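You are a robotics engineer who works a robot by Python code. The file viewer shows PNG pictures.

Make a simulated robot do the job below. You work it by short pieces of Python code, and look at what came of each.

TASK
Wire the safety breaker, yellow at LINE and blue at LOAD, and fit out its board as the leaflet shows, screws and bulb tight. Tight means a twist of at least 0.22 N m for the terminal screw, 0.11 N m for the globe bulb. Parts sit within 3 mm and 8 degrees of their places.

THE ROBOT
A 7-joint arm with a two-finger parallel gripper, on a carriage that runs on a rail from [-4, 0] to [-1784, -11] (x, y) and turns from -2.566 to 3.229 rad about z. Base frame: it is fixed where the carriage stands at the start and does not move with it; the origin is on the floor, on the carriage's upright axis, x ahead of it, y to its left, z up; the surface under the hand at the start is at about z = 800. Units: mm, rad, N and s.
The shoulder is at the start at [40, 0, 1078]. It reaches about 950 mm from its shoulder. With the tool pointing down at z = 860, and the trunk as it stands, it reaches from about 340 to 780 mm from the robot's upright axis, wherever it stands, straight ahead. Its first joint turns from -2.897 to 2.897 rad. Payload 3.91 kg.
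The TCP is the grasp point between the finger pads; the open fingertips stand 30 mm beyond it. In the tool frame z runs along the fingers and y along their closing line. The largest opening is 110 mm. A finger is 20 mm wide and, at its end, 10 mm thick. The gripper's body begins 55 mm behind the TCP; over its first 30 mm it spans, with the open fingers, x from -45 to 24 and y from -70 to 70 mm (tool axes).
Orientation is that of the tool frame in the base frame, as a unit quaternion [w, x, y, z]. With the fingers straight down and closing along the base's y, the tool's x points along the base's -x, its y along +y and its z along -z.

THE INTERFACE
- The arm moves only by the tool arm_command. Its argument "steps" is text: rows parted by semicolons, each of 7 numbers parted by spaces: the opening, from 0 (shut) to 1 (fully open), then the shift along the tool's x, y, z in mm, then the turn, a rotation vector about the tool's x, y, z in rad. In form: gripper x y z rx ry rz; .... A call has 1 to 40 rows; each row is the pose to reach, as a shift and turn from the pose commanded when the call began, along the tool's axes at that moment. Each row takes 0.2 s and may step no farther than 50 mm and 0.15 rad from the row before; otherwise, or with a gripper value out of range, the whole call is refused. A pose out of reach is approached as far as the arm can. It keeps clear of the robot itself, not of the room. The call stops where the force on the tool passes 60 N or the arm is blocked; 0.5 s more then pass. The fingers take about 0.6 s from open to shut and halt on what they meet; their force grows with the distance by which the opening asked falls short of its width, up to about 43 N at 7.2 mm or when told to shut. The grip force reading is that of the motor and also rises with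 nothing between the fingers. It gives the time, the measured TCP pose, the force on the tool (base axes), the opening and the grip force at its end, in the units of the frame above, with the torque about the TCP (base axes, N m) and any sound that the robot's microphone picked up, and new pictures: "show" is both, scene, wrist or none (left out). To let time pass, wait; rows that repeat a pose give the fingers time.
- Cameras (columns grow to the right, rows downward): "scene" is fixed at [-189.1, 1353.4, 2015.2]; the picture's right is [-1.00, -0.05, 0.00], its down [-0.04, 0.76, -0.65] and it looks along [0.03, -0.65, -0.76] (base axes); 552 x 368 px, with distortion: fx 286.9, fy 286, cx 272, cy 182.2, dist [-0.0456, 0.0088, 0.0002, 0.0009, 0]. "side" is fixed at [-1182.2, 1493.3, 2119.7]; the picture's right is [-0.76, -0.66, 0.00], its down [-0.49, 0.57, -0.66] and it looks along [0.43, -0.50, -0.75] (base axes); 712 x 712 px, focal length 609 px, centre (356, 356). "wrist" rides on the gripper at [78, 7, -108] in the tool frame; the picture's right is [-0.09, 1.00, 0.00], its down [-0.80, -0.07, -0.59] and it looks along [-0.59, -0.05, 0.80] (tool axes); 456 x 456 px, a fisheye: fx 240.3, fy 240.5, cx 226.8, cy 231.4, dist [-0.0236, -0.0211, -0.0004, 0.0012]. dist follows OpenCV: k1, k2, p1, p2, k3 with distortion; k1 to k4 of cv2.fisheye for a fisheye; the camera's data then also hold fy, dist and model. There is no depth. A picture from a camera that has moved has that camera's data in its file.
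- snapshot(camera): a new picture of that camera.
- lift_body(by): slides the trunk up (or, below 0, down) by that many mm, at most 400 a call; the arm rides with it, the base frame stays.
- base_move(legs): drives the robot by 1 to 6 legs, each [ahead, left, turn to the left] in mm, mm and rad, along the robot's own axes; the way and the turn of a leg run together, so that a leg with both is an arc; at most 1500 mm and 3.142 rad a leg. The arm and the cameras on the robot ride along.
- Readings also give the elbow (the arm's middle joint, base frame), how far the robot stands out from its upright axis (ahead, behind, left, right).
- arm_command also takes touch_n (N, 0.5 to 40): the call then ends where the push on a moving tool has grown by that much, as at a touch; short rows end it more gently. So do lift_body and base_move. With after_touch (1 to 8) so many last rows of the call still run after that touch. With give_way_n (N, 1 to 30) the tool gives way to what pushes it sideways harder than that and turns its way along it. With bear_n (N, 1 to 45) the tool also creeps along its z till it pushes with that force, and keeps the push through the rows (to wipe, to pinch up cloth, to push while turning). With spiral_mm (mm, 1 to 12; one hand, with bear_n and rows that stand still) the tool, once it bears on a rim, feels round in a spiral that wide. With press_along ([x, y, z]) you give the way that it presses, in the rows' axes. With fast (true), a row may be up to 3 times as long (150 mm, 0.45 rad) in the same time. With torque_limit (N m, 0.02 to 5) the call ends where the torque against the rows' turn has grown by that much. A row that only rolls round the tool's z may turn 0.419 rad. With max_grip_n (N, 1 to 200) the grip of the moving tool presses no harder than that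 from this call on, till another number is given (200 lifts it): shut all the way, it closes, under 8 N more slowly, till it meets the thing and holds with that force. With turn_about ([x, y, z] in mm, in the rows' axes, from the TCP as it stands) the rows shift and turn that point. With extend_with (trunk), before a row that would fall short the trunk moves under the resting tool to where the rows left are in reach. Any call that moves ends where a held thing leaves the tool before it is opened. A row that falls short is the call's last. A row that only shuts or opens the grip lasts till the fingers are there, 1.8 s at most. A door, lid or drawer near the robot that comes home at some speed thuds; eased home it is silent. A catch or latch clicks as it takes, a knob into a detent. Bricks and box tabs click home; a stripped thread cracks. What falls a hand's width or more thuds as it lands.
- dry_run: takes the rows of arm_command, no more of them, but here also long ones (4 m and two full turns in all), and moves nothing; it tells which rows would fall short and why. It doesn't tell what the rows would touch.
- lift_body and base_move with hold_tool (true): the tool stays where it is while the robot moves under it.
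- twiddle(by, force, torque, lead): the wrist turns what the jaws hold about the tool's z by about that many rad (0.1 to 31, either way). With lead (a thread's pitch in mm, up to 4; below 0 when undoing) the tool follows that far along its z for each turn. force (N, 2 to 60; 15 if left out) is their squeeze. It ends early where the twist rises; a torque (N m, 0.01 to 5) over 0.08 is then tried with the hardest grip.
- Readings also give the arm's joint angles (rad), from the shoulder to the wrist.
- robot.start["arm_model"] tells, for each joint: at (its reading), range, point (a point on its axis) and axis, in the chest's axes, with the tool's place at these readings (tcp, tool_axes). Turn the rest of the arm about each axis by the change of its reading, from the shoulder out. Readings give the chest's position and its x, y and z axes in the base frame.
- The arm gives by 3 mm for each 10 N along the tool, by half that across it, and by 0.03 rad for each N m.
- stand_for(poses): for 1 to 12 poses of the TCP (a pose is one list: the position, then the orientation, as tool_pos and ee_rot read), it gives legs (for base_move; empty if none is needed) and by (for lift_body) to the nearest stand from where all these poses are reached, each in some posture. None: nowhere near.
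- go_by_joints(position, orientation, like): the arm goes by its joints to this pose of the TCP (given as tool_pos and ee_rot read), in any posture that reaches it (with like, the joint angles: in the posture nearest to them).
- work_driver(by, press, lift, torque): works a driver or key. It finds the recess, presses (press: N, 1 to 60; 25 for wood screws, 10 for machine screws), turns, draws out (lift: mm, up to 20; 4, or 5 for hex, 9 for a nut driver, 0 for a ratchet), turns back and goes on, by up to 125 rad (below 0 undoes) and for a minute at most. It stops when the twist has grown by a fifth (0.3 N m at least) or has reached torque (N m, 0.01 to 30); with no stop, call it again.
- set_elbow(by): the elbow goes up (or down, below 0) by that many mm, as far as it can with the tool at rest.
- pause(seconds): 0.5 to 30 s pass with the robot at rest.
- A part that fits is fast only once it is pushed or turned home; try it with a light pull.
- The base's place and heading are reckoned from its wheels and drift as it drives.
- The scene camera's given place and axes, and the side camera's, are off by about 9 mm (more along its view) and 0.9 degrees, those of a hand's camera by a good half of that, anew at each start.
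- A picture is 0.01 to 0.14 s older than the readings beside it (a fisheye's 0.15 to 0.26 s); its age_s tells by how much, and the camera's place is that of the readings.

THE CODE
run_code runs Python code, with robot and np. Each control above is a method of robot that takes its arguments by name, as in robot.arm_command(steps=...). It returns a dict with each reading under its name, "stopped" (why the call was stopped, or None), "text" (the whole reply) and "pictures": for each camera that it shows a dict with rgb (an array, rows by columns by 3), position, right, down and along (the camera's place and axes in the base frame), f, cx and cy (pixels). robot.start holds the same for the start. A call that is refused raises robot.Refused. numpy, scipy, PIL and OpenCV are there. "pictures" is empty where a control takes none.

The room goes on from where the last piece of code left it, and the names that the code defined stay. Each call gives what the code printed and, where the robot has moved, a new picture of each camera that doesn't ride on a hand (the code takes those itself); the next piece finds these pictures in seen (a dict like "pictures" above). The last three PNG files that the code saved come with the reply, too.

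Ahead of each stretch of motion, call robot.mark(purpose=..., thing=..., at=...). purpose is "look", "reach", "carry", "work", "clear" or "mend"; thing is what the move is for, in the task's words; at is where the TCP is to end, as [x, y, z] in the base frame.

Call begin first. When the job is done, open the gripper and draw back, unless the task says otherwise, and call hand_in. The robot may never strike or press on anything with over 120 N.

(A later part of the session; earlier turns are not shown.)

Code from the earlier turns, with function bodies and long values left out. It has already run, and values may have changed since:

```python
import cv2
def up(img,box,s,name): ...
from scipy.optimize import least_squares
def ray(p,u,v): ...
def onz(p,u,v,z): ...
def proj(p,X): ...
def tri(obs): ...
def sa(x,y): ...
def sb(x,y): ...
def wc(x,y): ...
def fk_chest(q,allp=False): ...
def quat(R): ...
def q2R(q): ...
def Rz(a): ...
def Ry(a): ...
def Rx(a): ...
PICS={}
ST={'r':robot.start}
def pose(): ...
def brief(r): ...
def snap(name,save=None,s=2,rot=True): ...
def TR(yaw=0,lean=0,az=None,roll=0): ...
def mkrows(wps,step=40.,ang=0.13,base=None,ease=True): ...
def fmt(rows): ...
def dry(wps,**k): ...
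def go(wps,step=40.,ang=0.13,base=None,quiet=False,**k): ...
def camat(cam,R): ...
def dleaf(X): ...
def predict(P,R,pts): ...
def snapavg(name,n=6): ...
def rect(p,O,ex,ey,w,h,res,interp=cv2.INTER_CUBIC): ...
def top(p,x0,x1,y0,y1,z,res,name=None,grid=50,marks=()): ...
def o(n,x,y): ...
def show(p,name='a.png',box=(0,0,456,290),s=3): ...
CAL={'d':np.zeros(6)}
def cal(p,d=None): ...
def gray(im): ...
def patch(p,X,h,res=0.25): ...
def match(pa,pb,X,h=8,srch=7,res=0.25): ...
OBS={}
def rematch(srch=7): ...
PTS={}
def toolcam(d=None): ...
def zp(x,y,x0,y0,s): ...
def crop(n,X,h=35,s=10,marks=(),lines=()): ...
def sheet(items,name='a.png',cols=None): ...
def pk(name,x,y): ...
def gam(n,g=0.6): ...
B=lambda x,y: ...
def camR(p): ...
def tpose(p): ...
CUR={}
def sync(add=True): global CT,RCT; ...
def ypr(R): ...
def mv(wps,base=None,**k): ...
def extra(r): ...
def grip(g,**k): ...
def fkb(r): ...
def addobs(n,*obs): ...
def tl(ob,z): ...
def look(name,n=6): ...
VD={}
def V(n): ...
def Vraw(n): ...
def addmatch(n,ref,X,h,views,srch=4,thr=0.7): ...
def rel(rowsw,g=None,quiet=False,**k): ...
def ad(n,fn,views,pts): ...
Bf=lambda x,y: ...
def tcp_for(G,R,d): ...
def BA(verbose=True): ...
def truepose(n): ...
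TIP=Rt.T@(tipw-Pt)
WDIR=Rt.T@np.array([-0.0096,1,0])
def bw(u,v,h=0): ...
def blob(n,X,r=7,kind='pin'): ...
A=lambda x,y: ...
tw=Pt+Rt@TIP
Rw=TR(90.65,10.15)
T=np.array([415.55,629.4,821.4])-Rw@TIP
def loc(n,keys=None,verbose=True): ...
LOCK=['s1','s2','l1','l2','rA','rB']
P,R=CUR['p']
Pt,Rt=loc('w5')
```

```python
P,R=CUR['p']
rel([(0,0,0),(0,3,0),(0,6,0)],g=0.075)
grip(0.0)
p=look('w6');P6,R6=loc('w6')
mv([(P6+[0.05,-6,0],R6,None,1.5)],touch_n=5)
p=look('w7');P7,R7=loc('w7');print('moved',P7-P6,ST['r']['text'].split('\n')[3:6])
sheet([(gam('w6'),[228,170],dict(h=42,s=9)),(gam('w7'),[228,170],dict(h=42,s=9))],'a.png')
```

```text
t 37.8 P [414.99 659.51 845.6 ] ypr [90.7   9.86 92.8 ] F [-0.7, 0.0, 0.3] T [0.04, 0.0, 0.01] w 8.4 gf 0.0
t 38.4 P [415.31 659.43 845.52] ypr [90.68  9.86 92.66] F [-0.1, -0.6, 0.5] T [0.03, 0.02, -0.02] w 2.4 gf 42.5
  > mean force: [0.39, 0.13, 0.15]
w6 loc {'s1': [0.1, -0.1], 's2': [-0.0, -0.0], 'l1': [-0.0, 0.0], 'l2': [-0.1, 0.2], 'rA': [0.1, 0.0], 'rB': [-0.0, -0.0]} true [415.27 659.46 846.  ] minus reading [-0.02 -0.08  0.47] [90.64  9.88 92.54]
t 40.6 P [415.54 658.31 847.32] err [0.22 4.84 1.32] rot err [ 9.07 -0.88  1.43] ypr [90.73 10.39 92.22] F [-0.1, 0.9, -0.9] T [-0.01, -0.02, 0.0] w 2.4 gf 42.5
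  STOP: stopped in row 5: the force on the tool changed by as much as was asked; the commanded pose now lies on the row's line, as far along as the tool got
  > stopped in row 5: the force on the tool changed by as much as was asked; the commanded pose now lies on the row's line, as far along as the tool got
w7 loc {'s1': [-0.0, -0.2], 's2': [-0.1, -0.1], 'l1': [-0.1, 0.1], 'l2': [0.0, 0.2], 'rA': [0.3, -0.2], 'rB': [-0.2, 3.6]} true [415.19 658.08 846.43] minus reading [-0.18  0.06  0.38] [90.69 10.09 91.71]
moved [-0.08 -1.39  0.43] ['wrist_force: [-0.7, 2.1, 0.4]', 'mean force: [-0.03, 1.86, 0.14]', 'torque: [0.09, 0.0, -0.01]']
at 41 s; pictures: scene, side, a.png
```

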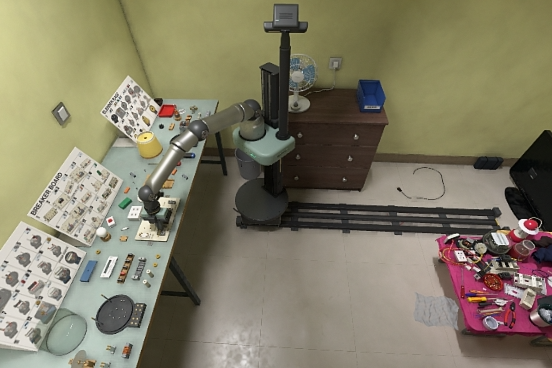

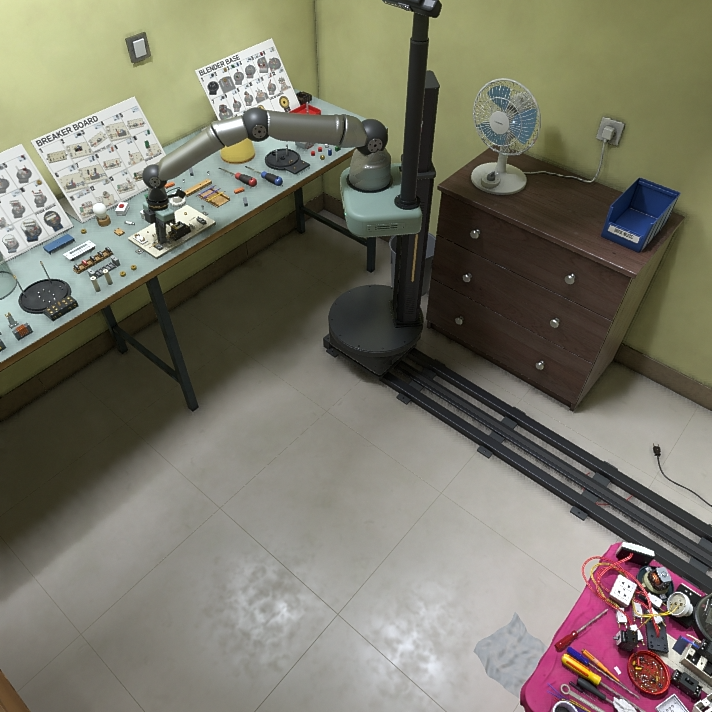

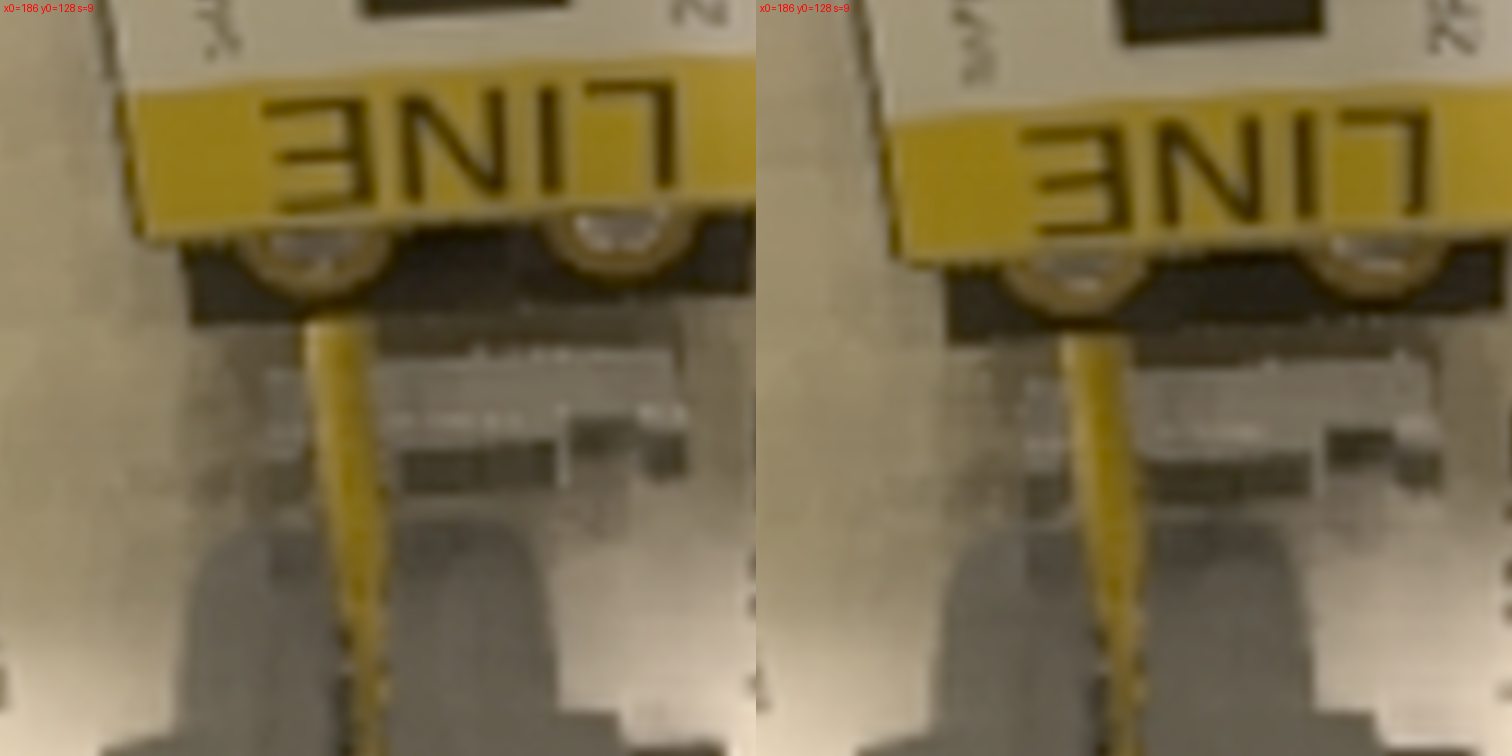

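```python
rel([(0,-1,0),(0,-2,0),(0,-3,0),(0,-4,0)],touch_n=10)
p=look('w8');P8,R8=loc('w8');print('moved',P8-P7,ST['r']['text'].split('\n')[3:6])
```

```text
t 42.0 P [415.5  657.38 846.93] ypr [90.85 10.47 91.32] F [2.1, 10.2, 0.3] T [0.24, -0.01, 0.05] w 2.4 gf 43.4
w8 loc {'s1': [-0.1, 0.0], 's2': [-0.1, -0.1], 'l1': [-0.1, -0.1], 'l2': [0.0, -0.0], 'rA': [0.0, 0.1], 'rB': [0.1, 0.0]} true [414.86 657.53 847.1 ] minus reading [-0.59  0.18  0.21] [90.82 10.49 91.42]
moved [-0.33 -0.55  0.67] ['wrist_force: [0.9, 9.6, 0.6]', 'mean force: [1.51, 10.06, 0.98]', 'torque: [0.19, -0.03, 0.04]']
at 43 s; pictures: scene, side
```

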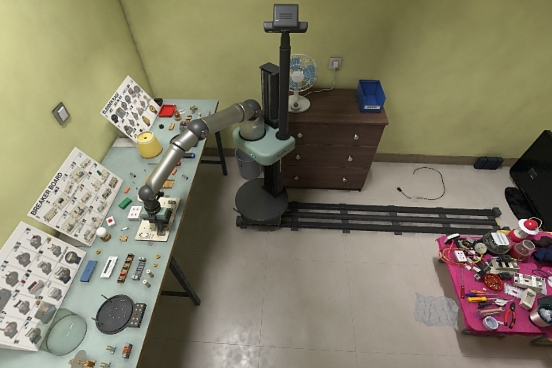

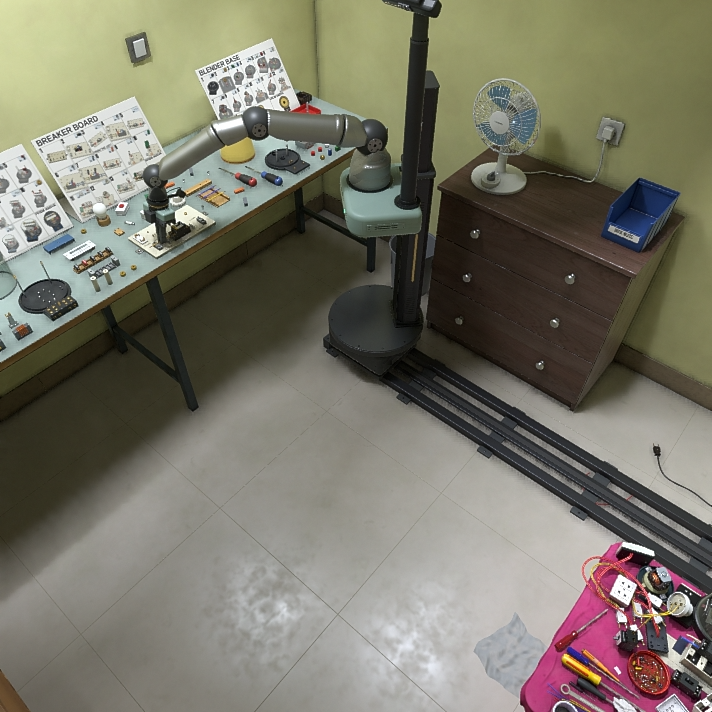

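```python
robot.mark(purpose='clear',thing='yellow wire',at=[415,660,890])
Rw=TR(90.55,10);base=(P8+[0,-3.3,-0.5],Rw)
mv([(P8+[0,0,-0.7],Rw,0.0),(P8+[0,0,-0.7],Rw,0.08),(P8+[0,0,-0.7],Rw,0.08),(P8+[0,0,20],Rw,0.09,21),(P8+[0,3,45],Rw,0.12)],base=base)
p=snapavg('w9');show(V('w9'))
G=np.array([489.55-0.27,314.1+42.5,814.5]);T=tcp_for(G,Rw,26.3)
robot.mark(purpose='reach',thing='yellow wire',at=T.tolist())
mv([([450,560,905],Rw,0.14),([485,380,890],Rw,0.16),(T+[0,0,28],Rw,0.16),(T+[0,0,8],Rw,0.16,20)])
p=look('w10');print(CUR['p'][0]-T,ypr(CUR['p'][1]))
top(V('w10'),435,560,290,430,814.5,0.14,'b.png',grid=10,marks=[PTS[k] for k in PTS if k[0]=='t'])
```

```text
t 44.3 P [414.6  657.52 891.07] err [-0.26 -3.01 -1.03] rot err [-2.59  0.78  6.04] ypr [90.89  9.85 91.16] F [-0.5, 0.0, 0.3] T [-0.01, 0.01, -0.03] w 12.7 gf 0.1
t 46.8 P [489.82 352.92 848.32] err [ 0.49  0.89 -0.08] rot err [ 6.24 -1.15 -2.89] ypr [90.39 10.36 90.01] F [-1.4, 0.2, -1.2] T [-0.03, 0.02, 0.0] w 16.7 gf 0.0
[0.47 1.05 8.14] [90.36 10.31 89.86]
at 47 s; pictures: scene, side, a.png, b.png
```

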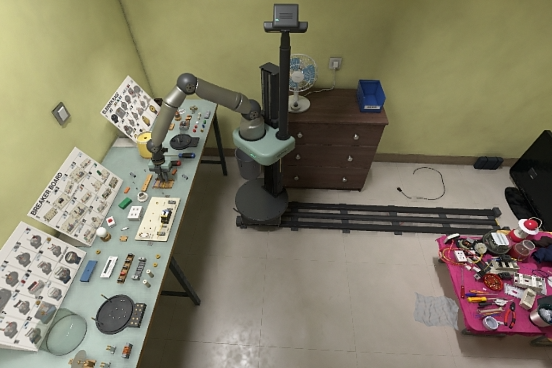

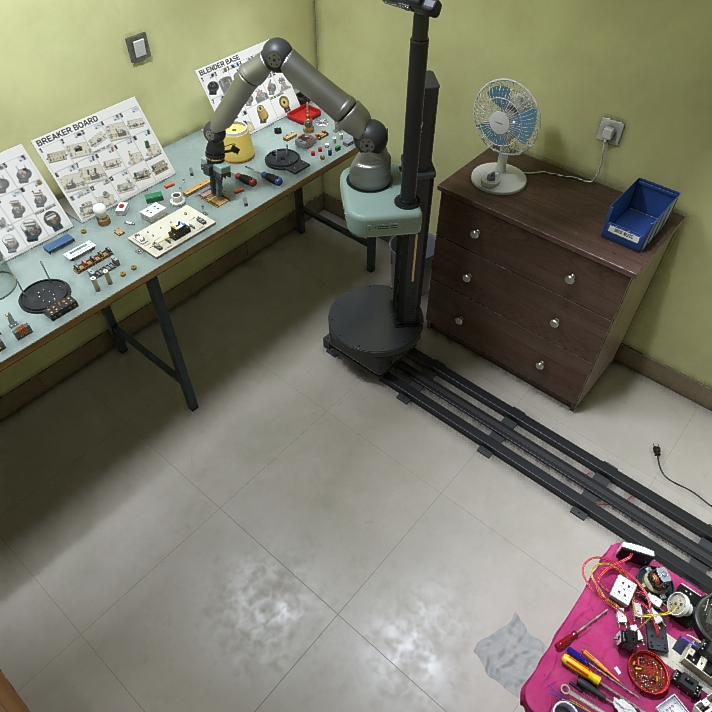

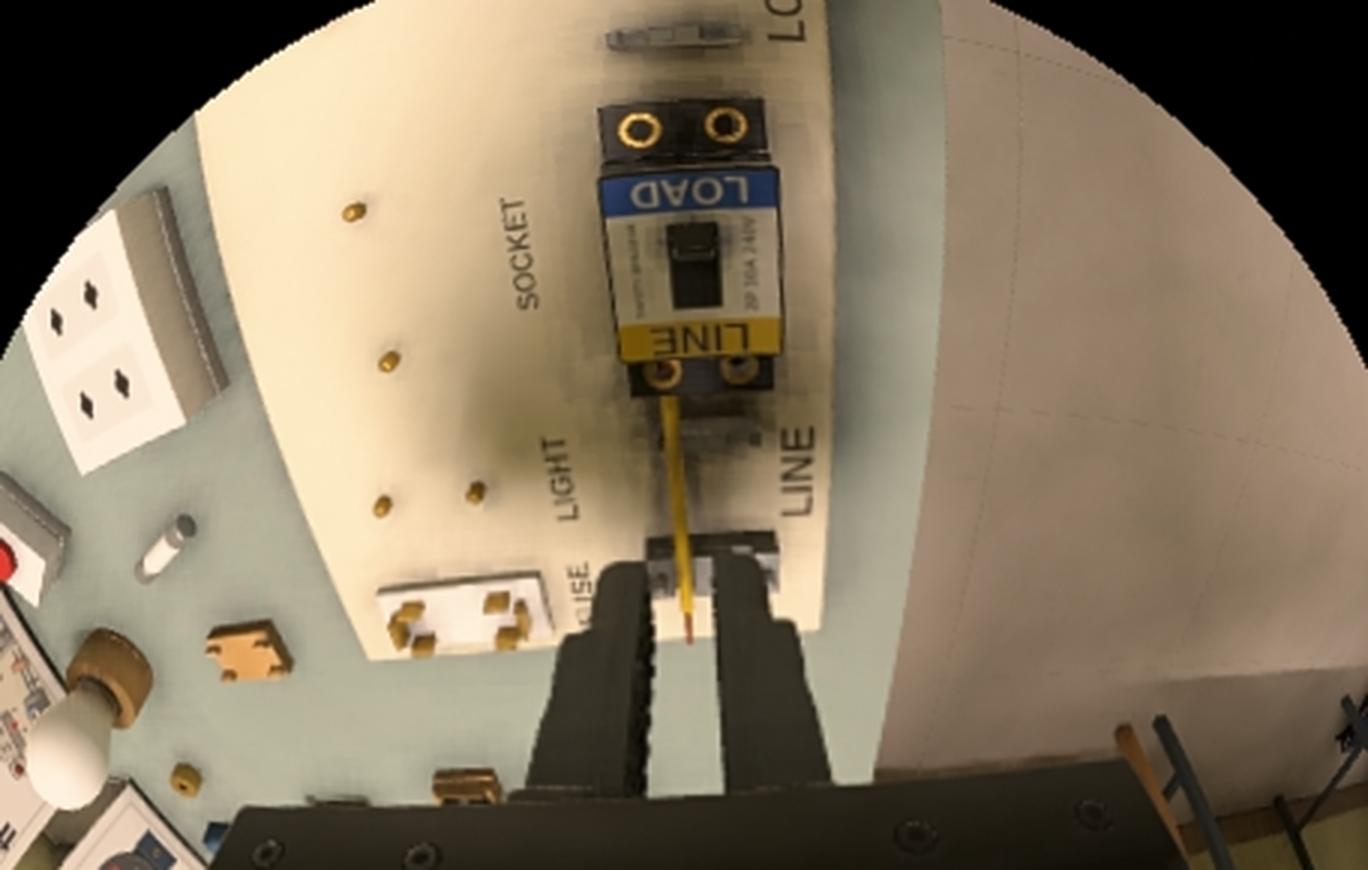

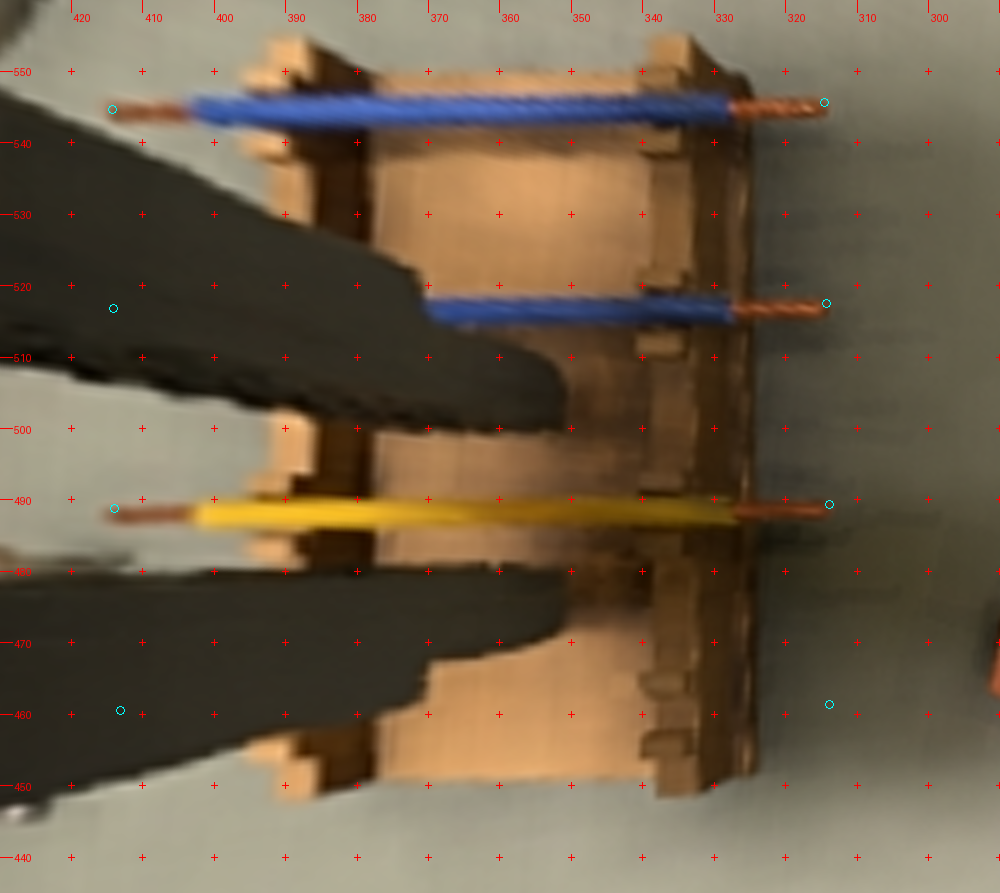

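```python
Rw=CUR['p'][1];G=np.array([488.35,356.7,814.6]);T=tcp_for(G,Rw,26.3)
mv([(T+[0,0,3],Rw),(T,Rw)])
grip(0.0)
p=look('w11')
def wire_tip(n,guess,h=12):
    """tip of a bare end, along the picture's vertical"""
    p=V(n);c=proj(p,guess);s=6;M=np.array([[1/s,0,c[0]-h],[0,1/s,c[1]-h]])
    im=cv2.warpAffine(p['rgb'],M,(2*h*s,2*h*s),flags=cv2.INTER_CUBIC|cv2.WARP_INVERSE_MAP).astype(np.float32)
    f=(im[...,0]-im[...,1])/np.maximum(im[...,0],1);m=f>(np.median(f)+np.percentile(f,98))/2
    n_,lab,st,ce=cv2.connectedComponentsWithStats(m.astype(np.uint8));k=1+np.argmax(st[1:,4]);ys,xs=np.nonzero(lab==k)
    y0=ys.min();sel=ys<y0+3*s
    return np.array([c[0]-h+xs[sel].mean()/s,c[1]-h+y0/s+0.5])
Pt,Rt=truepose('w11');uv=wire_tip('w11',np.array([488.8,314.2,814.5]));tipw=onz(V('w11'),*uv,814.5);TIP=Rt.T@(tipw-Pt);print(uv,tipw,TIP,ypr(Rt))
WD=ypr(Rt)[1]
Rw=TR(90.6,WD)
T=np.array([398.65,628.6,820.8])-Rw@TIP;print(T)
robot.mark(purpose='carry',thing='yellow wire',at=T.tolist())
P,R=CUR['p']
mv([(P+[0,0,25],Rw,None,25),([480,400,895],Rw),([425,600,900],Rw),(T+[2,0,40],Rw),(T+[0,0,8],Rw,None,16)])
p=look('w12');Pt,Rt=loc('w12');print('tip',Pt+Rt@TIP)
sheet([(gam('w12'),[228,150],dict(h=50,s=9,marks=[Pt+Rt@TIP]))],'a.png')
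```

```text
t 48.0 P [488.89 353.54 839.49] err [ 0.56  1.55 -0.98] rot err [-0.69 -0.73  0.62] ypr [90.4  10.27 89.66] F [-0.2, 0.9, -0.3] T [-0.01, -0.02, 0.02] w 16.7 gf 0.1
t 49.0 P [488.7  353.58 839.82] ypr [90.41 10.29 89.58] F [-1.4, -0.3, -0.2] T [0.01, 0.0, -0.02] w 2.5 gf 43.1
  > mean force: [-0.31, 0.1, 0.0]
[220.72 139.76] [489.19 314.17 814.5 ] [43.31 -0.06 17.87] [90.41 10.28 89.56]
[398.18 668.02 846.12]
t 52.6 P [397.23 667.35 857.19] err [-0.95 -0.67  3.07] rot err [-3.34  3.47 -2.08] ypr [90.46 10.1  91.61] F [0.8, 0.2, 6.0] T [-0.25, 0.02, 0.03] w 2.5 gf 42.4
w12 loc {'s1': [0.0, -0.1], 's2': [0.0, 0.0], 'l1': [-0.1, -0.0], 'l2': [0.1, 0.1], 'rA': [-0.1, 0.0], 'rB': [0.0, -0.1]} true [397.35 666.94 857.4 ] minus reading [ 0.17 -0.4   0.46] [90.48 10.06 91.51]
tip [397.67 627.42 832.24]
at 53 s; pictures: scene, side, a.png
```

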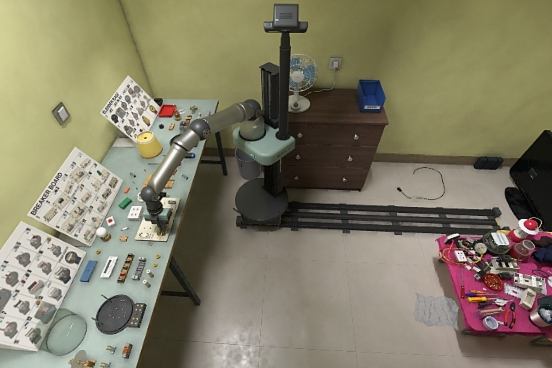

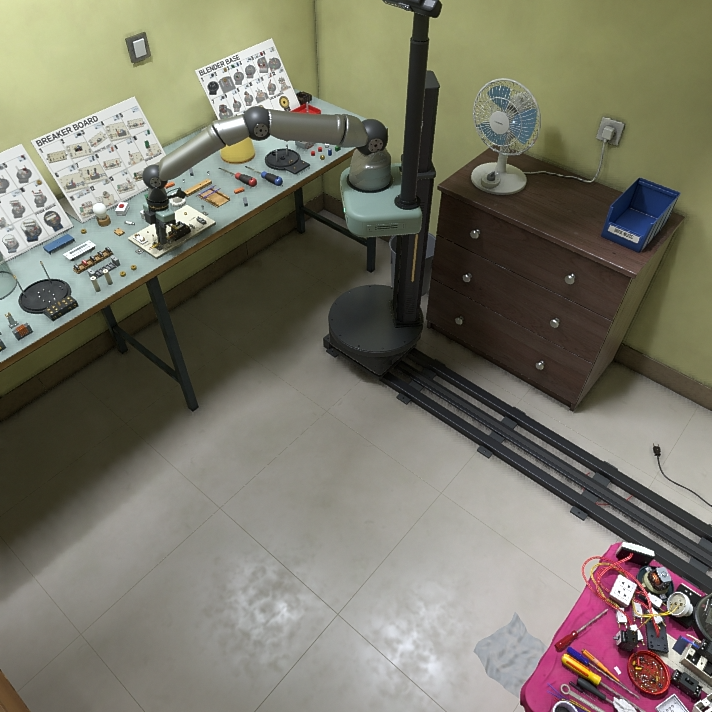

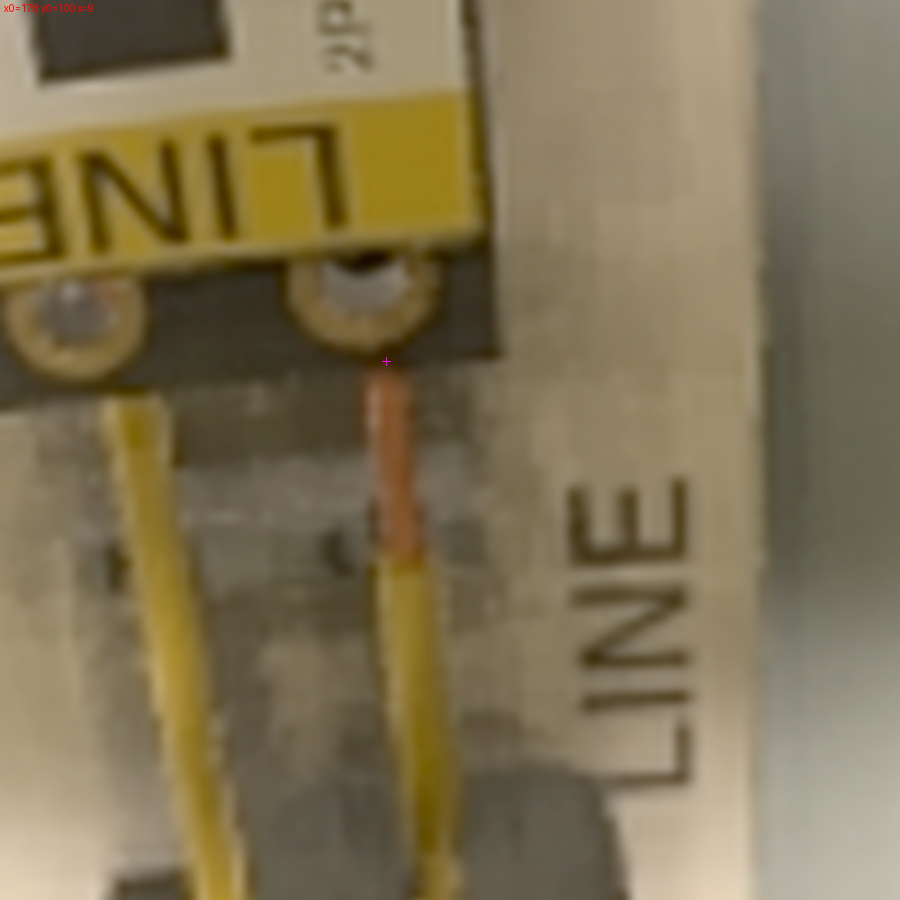

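```python
robot.mark(purpose='mend',thing='yellow wire',at=[398.2,669.5,857.5])
rel([(0.4,0.5,3.5),(0.9,2.6,3.5)])
p=look('w13');Pt,Rt=loc('w13');print('tip',Pt+Rt@TIP,ST['r']['text'].split('\n')[3:6])
sheet([(gam('w11'),[228,165],dict(h=40,s=9)),(gam('w13'),[228,165],dict(h=40,s=9,marks=[Pt+Rt@TIP]))],'a.png')
print(wire_tip('w13',Pt+Rt@TIP))
```

```text
t 53.8 P [398.56 668.65 857.13] ypr [90.36 10.32 92.65] F [0.5, 0.6, 1.4] T [0.02, -0.03, 0.01] w 2.5 gf 43.4
w13 loc {'s1': [-0.1, 0.0], 's2': [0.0, 0.0], 'l1': [0.0, -0.1], 'l2': [0.1, 0.0], 'rA': [-0.2, 0.1], 'rB': [0.1, -0.1]} true [398.23 669.02 857.47] minus reading [-0.28  0.33  0.12] [90.37 10.34 92.51]
tip [398.4  629.61 832.13] ['wrist_force: [0.6, -0.7, 0.3]', 'mean force: [-0.19, -0.26, -0.05]', 'torque: [-0.01, 0.01, 0.0]']
[220.53 140.63]
at 54 s; pictures: scene, side, a.png
```

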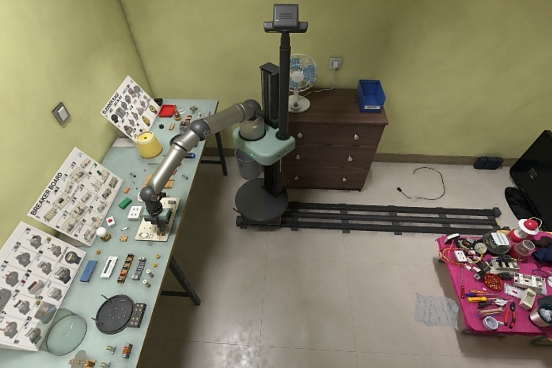

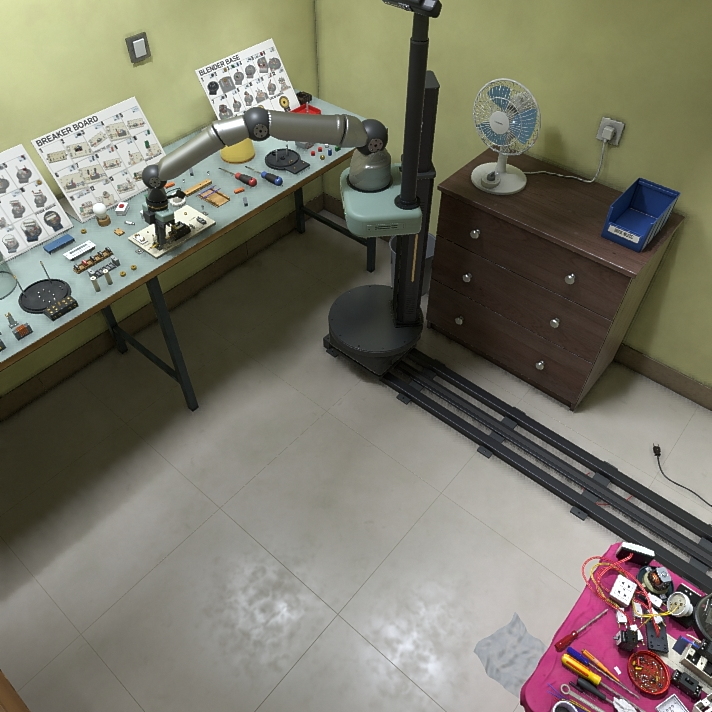

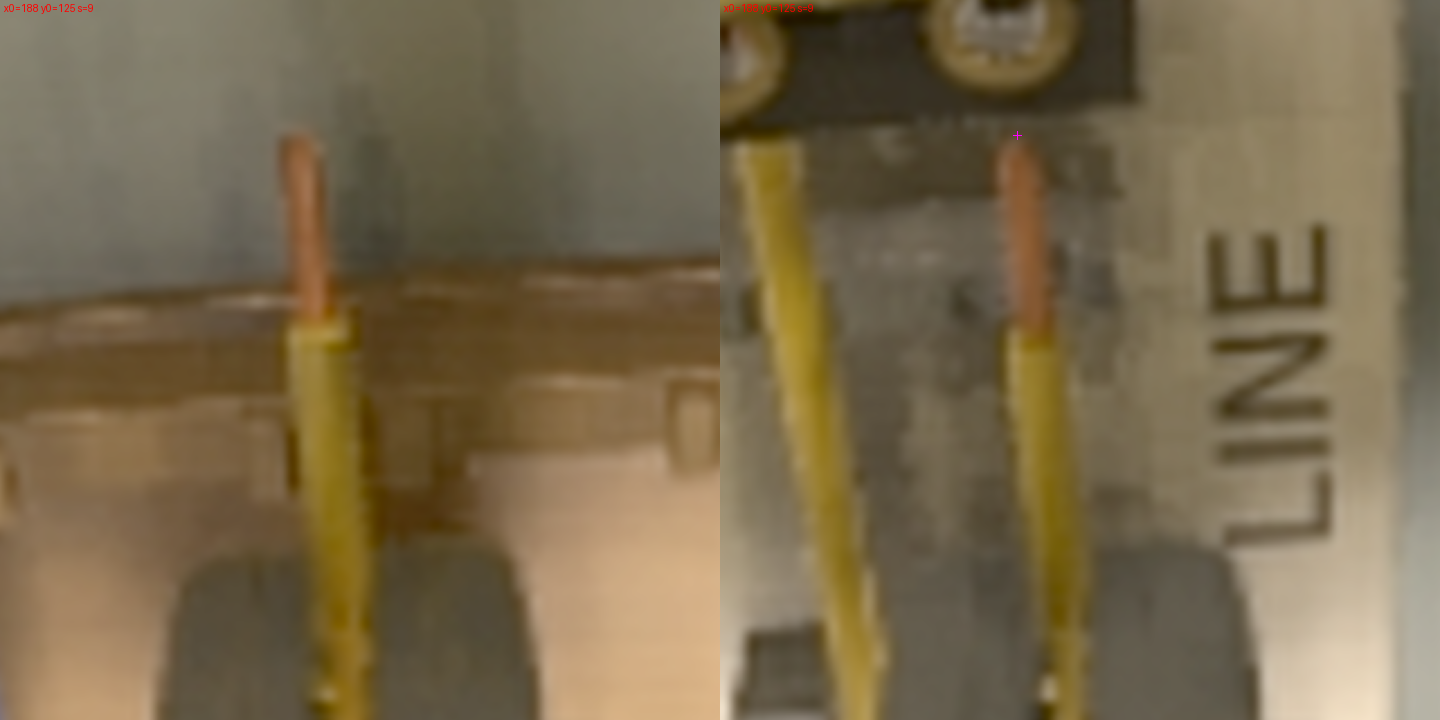

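```python
TIP=np.array([43.06,-0.06,16.6])
def attip(X,R):return (np.array(X,float)-R@TIP,R)
robot.mark(purpose='carry',thing='yellow wire',at=attip([398.65,615.8,820.8],TR(90.6,12))[0].tolist())
mv([attip([398.65,629.5,827],TR(90.6,16)),attip([398.65,629.2,821.2],TR(90.6,17.5))+(None,3)],touch_n=3)
p=look('w14');Pt,Rt=loc('w14');print('tip',Pt+Rt@TIP,ST['r']['text'].split('\n')[3:6])
sheet([(gam('w14'),[228,165],dict(h=40,s=9,marks=[Pt+Rt@TIP]))],'a.png')
```

```text
t 55.3 P [397.86 664.75 850.8 ] err [-0.36 -0.53  0.82] rot err [-5.32 -3.3   3.55] ypr [90.83 17.19 90.21] F [0.1, -0.5, 1.3] T [0.01, -0.01, 0.0] w 2.5 gf 43.6
w14 loc {'s1': [0.0, -0.1], 's2': [0.0, -0.0], 'l1': [-0.0, -0.0], 'l2': [0.1, 0.0], 'rA': [-0.2, 0.1], 'rB': [0.1, -0.0]} true [398.26 665.43 850.72] minus reading [ 0.41  0.66 -0.17] [90.86 17.13 90.18]
tip [398.94 629.17 822.17] ['wrist_force: [0.0, -1.2, 0.0]', 'mean force: [-0.28, -0.18, 0.16]', 'torque: [0.0, 0.01, 0.02]']
at 56 s; pictures: scene, side, a.png
```

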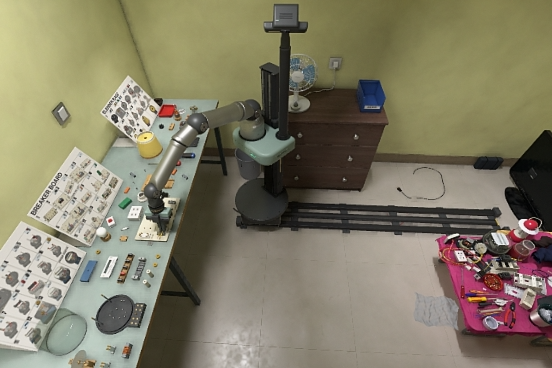

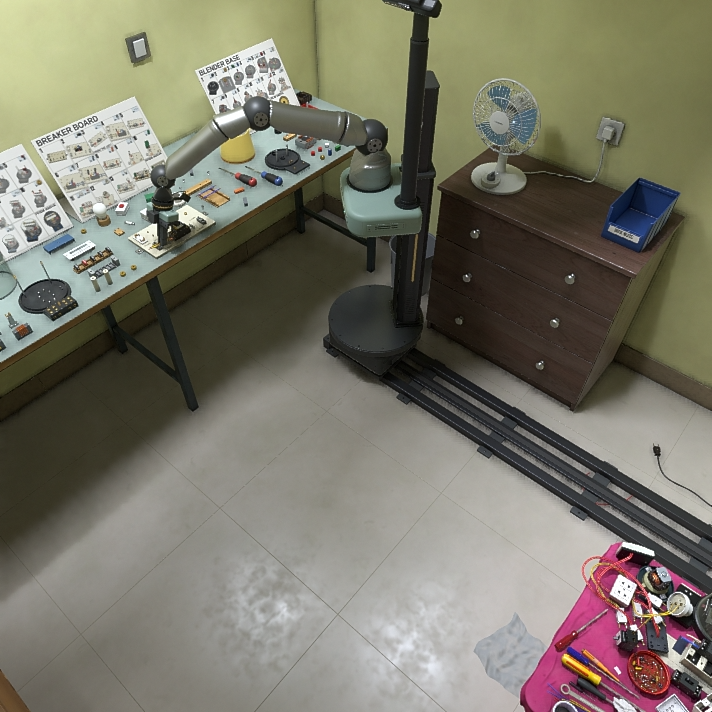

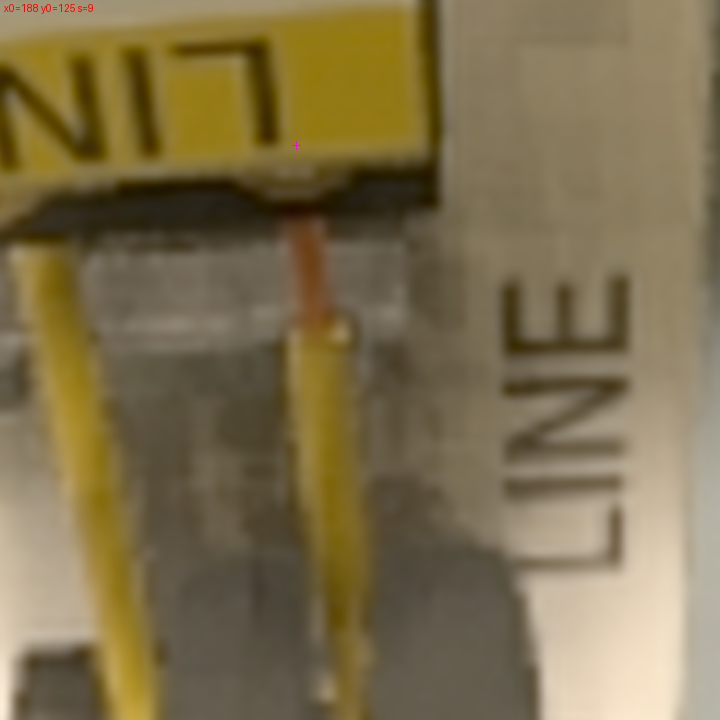

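```python
robot.mark(purpose='work',thing='yellow wire',at=attip([398.75,615.8,820.8],TR(90.6,12))[0].tolist())
mv([attip([398.7,628.6,820.9],TR(90.7,17.1)),attip([398.7,625.2,820.7],TR(90.7,17.1))+(None,1.8),attip([398.7,623,820.7],TR(90.7,14.5))+(None,2.5),attip([398.7,620.5,820.7],TR(90.7,12))+(None,2.5),attip([398.75,614,820.7],TR(90.7,12))+(None,2)],touch_n=6)
p=look('w15');Pt,Rt=loc('w15');print('tip',Pt+Rt@TIP,ST['r']['text'].split('\n')[3:6])
sheet([(gam('w15'),[228,165],dict(h=40,s=9,marks=[Pt+Rt@TIP]))],'a.png')
```

```text
t 57.9 P [398.52 653.83 847.43] err [0.3  1.17 1.54] rot err [3.35 0.06 1.43] ypr [90.78 12.19 90.79] F [0.8, 1.4, 1.9] T [-0.05, 0.0, -0.03] w 2.5 gf 43.0
w15 loc {'s1': [-0.1, -0.1], 's2': [0.0, -0.0], 'l1': [-0.0, -0.1], 'l2': [0.1, -0.2], 'rA': [-0.1, 0.1], 'rB': [0.1, 0.1]} true [398.31 653.84 845.89] minus reading [-0.2   0.06 -1.55] [90.77 12.19 90.87]
tip [398.87 615.26 820.57] ['wrist_force: [0.0, 2.1, 2.5]', 'mean force: [0.16, 2.15, 2.43]', 'torque: [-0.07, -0.01, -0.03]']
at 58 s; pictures: scene, side, a.png
```

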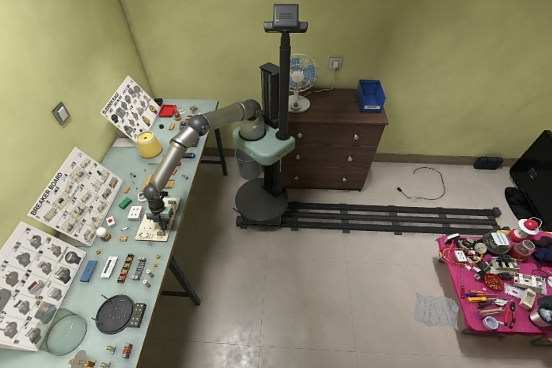

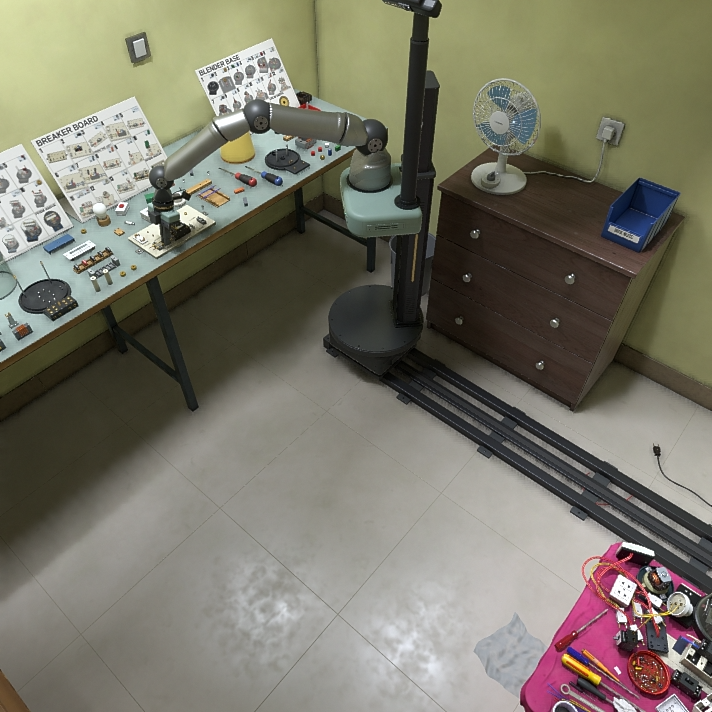

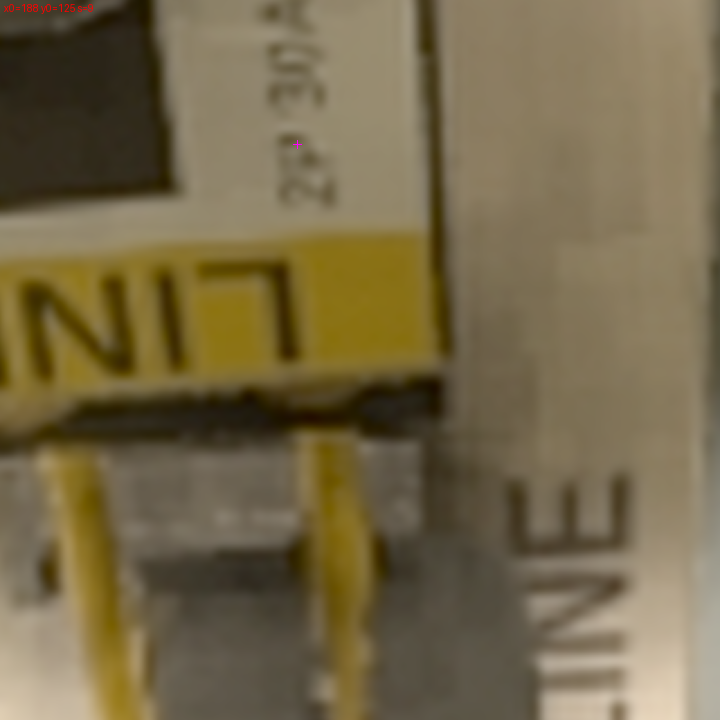

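```python
robot.mark(purpose='clear',thing='yellow wire',at=[398,654,885])
P,R=CUR['p'];base=(P+[0,-0.8,-0.8],R)
mv([(P+[0,0,0],R,0.0),(P,R,0.065),(P,R,0.065),(P+[0,0,15],R,0.065,15),(P+[0,-5,48],TR(90.6,6),0.1)],base=base)
p=look('w16');loc('w16');show(V('w16'),'a.png')
Rs_=TR(90.5)
S1=PTS['scr'].copy();T=S1+[0,4.5,25.5]
robot.mark(purpose='reach',thing='terminal screw',at=T.tolist())
mv([([440,540,895],TR(90.5,2),0.13),(T+[0,8,40],Rs_,0.135),(T+[0,0,11],Rs_,0.135,15)])
p=look('s1');print(CUR['p'][0]-T)
sheet([(gam('s1'),S1,dict(h=30,s=12,marks=[S1])),(gam('w1'),[636,278,808],dict(h=20,s=18))],'b.png')
```

```text
t 59.9 P [397.97 648.45 893.74] err [-0.33 -0.39 -0.15] rot err [-3.17 -0.6  -5.38] ypr [90.29  5.82 89.97] F [-0.4, -0.5, 0.0] T [0.0, -0.02, -0.01] w 10.9 gf 0.0
w16 loc {'s1': [0.0, -0.1], 's2': [-0.0, 0.1], 'l1': [-0.1, 0.0], 'l2': [-0.1, 0.3], 'rA': [0.1, -0.1], 'rB': [-0.0, -0.1]} true [398.17 648.65 894.9 ] minus reading [0.22 0.05 1.11] [90.31  5.86 89.77]
t 62.5 P [480.99 441.   848.29] err [ 0.7   0.64 -2.28] rot err [ 2.61 -2.19  1.55] ypr [90.59  0.2  50.04] F [-0.7, -0.2, 0.5] T [0.03, -0.01, 0.04] w 15.0 gf 0.1
[0.5  0.75 8.83]
at 63 s; pictures: scene, side, a.png, b.png
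```

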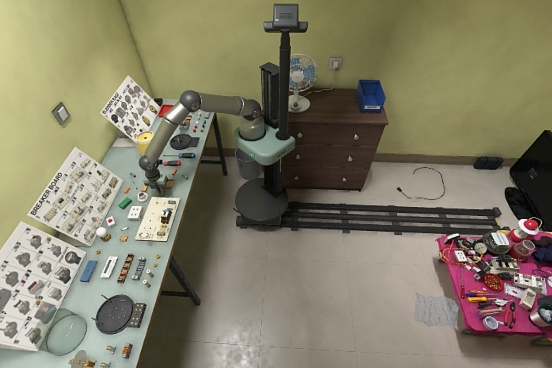

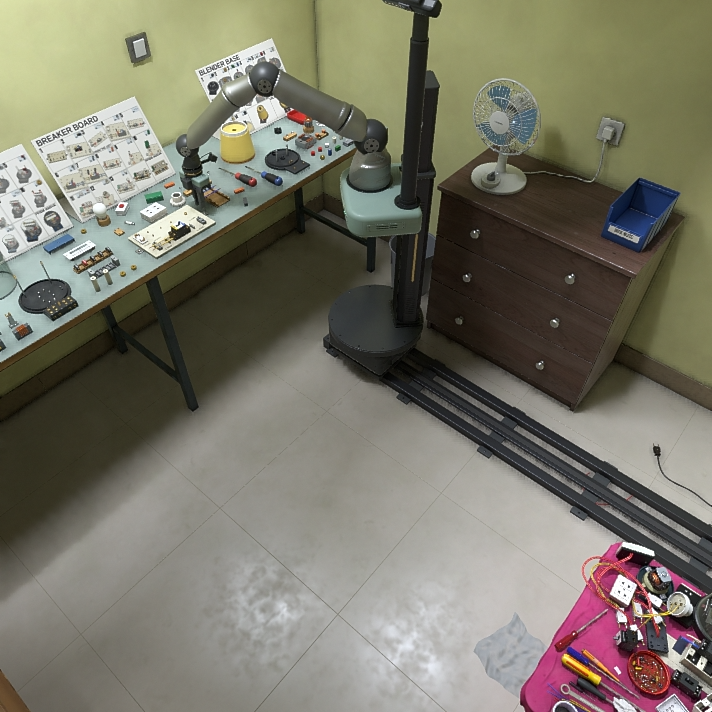

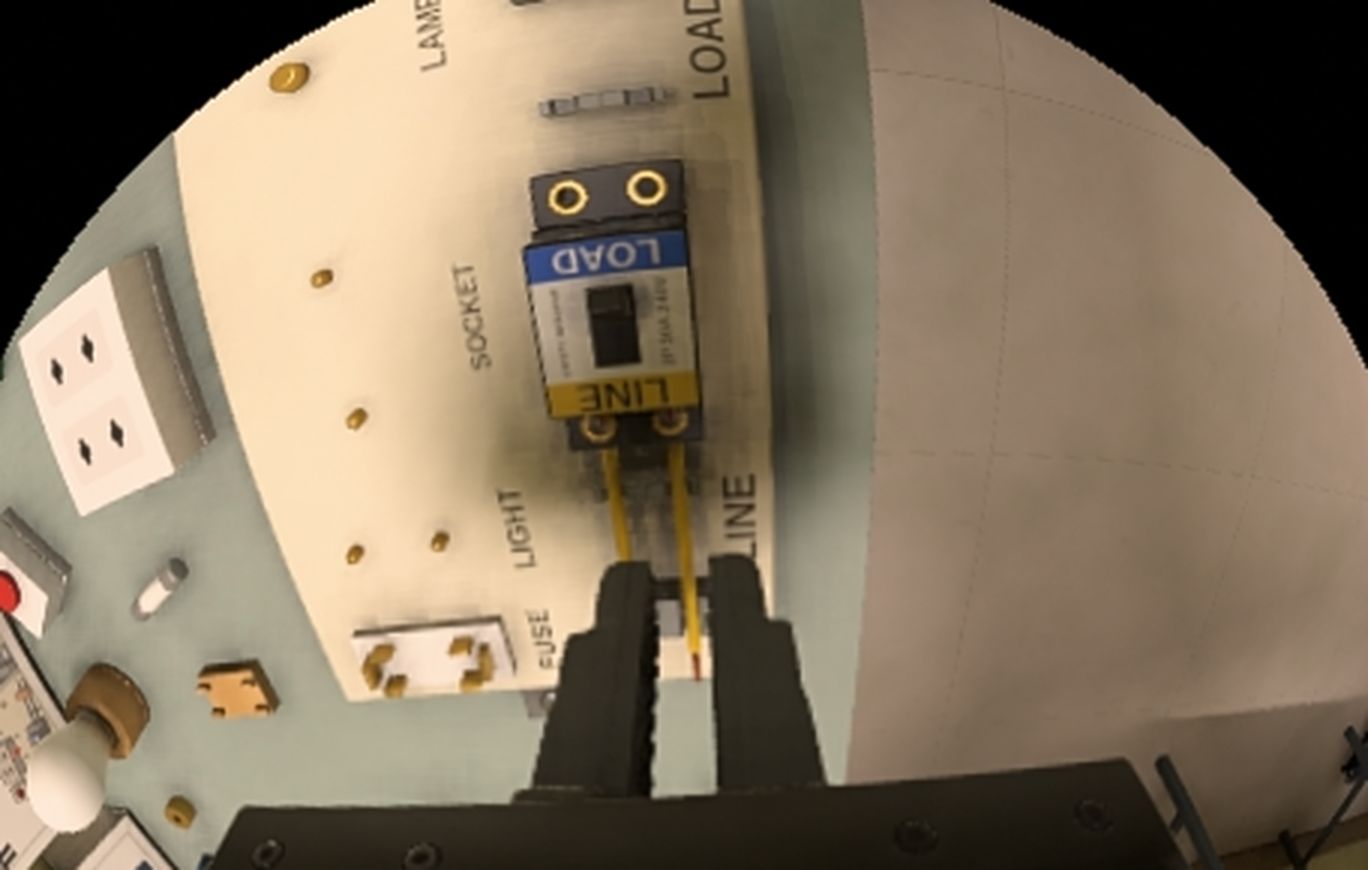

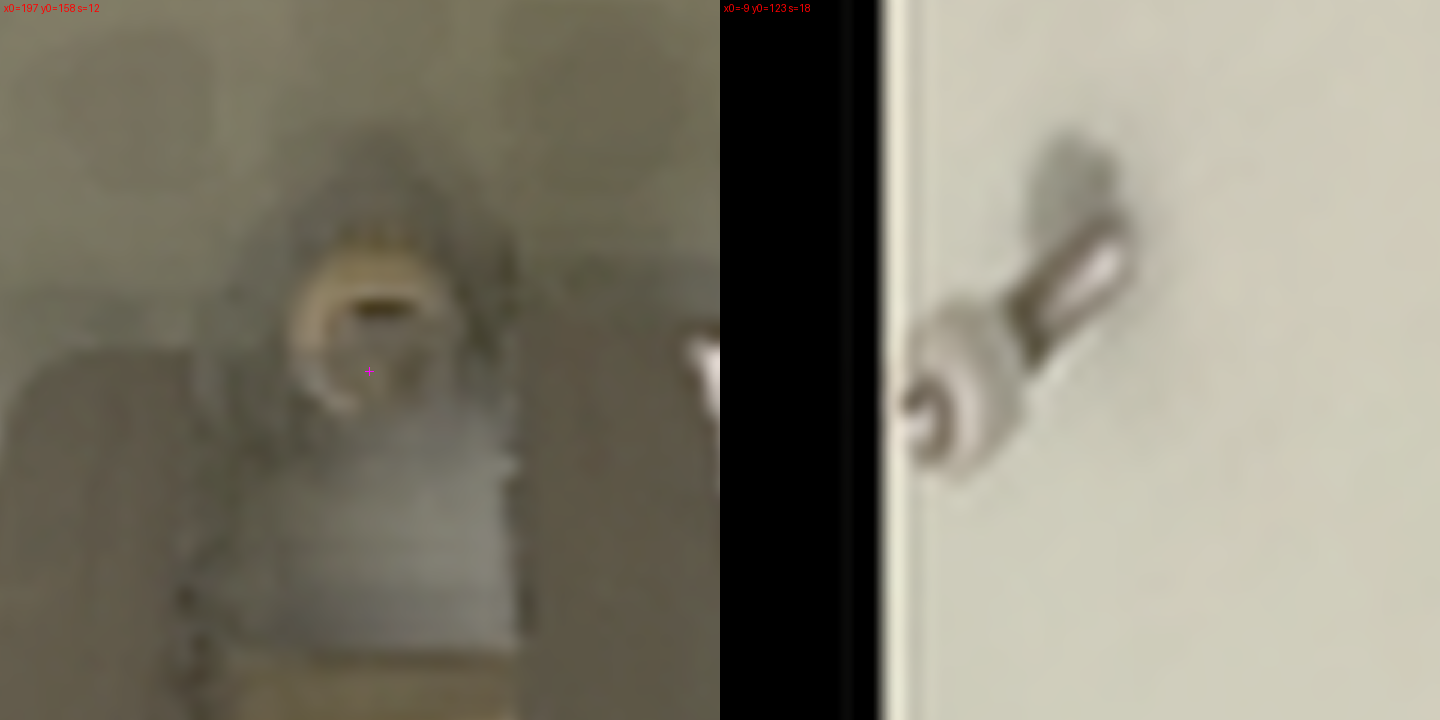

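```python
Bf=lambda x,y:pk('b.png',x,y)
base_=onz(*Bf(1108,245),798.4);print('far screw foot',base_)
for nm,u in(('under head',(985,372)),('head cyl top',(955,398)),('top',(925,425))):
    o_,d_=ray(*Bf(*u));t=((base_[:2]-o_[:2])@d_[:2])/(d_[:2]@d_[:2]);print(nm,o_+t*d_)
print(onz(*Bf(377,350),814.1),S1)
def circ(c,r,n=16):return [[c[0]+r*np.cos(t),c[1]+r*np.sin(t),c[2]] for t in np.linspace(0,2*np.pi,n+1)]
def screwlines(c):
    return [circ([c[0],c[1],c[2]],2.8),circ([c[0],c[1],c[2]-2],4),circ([c[0],c[1],c[2]-5.6],4),circ([c[0],c[1],c[2]-15.7],2)]
h=onz(*Bf(377,350),814.1)
sheet([(gam('s1'),S1,dict(h=20,s=12,lines=screwlines(h))),(gam('w1'),[636,278,808],dict(h=20,s=12,lines=screwlines([*base_[:2],814.1]))),(gam('b4'),S1,dict(h=20,s=12,lines=screwlines(S1)))],'a.png')
show(V('s1'),'c.png')
```

```text
far screw foot [642.77 274.63 798.4 ]
under head [642.68 275.37 809.5 ]
head cyl top [642.69 275.28 812.  ]
top [642.7  275.22 814.5 ]
[479.81 434.57 814.1 ] [480.29 435.87 814.07]
at 63 s; pictures: a.png, c.png
```

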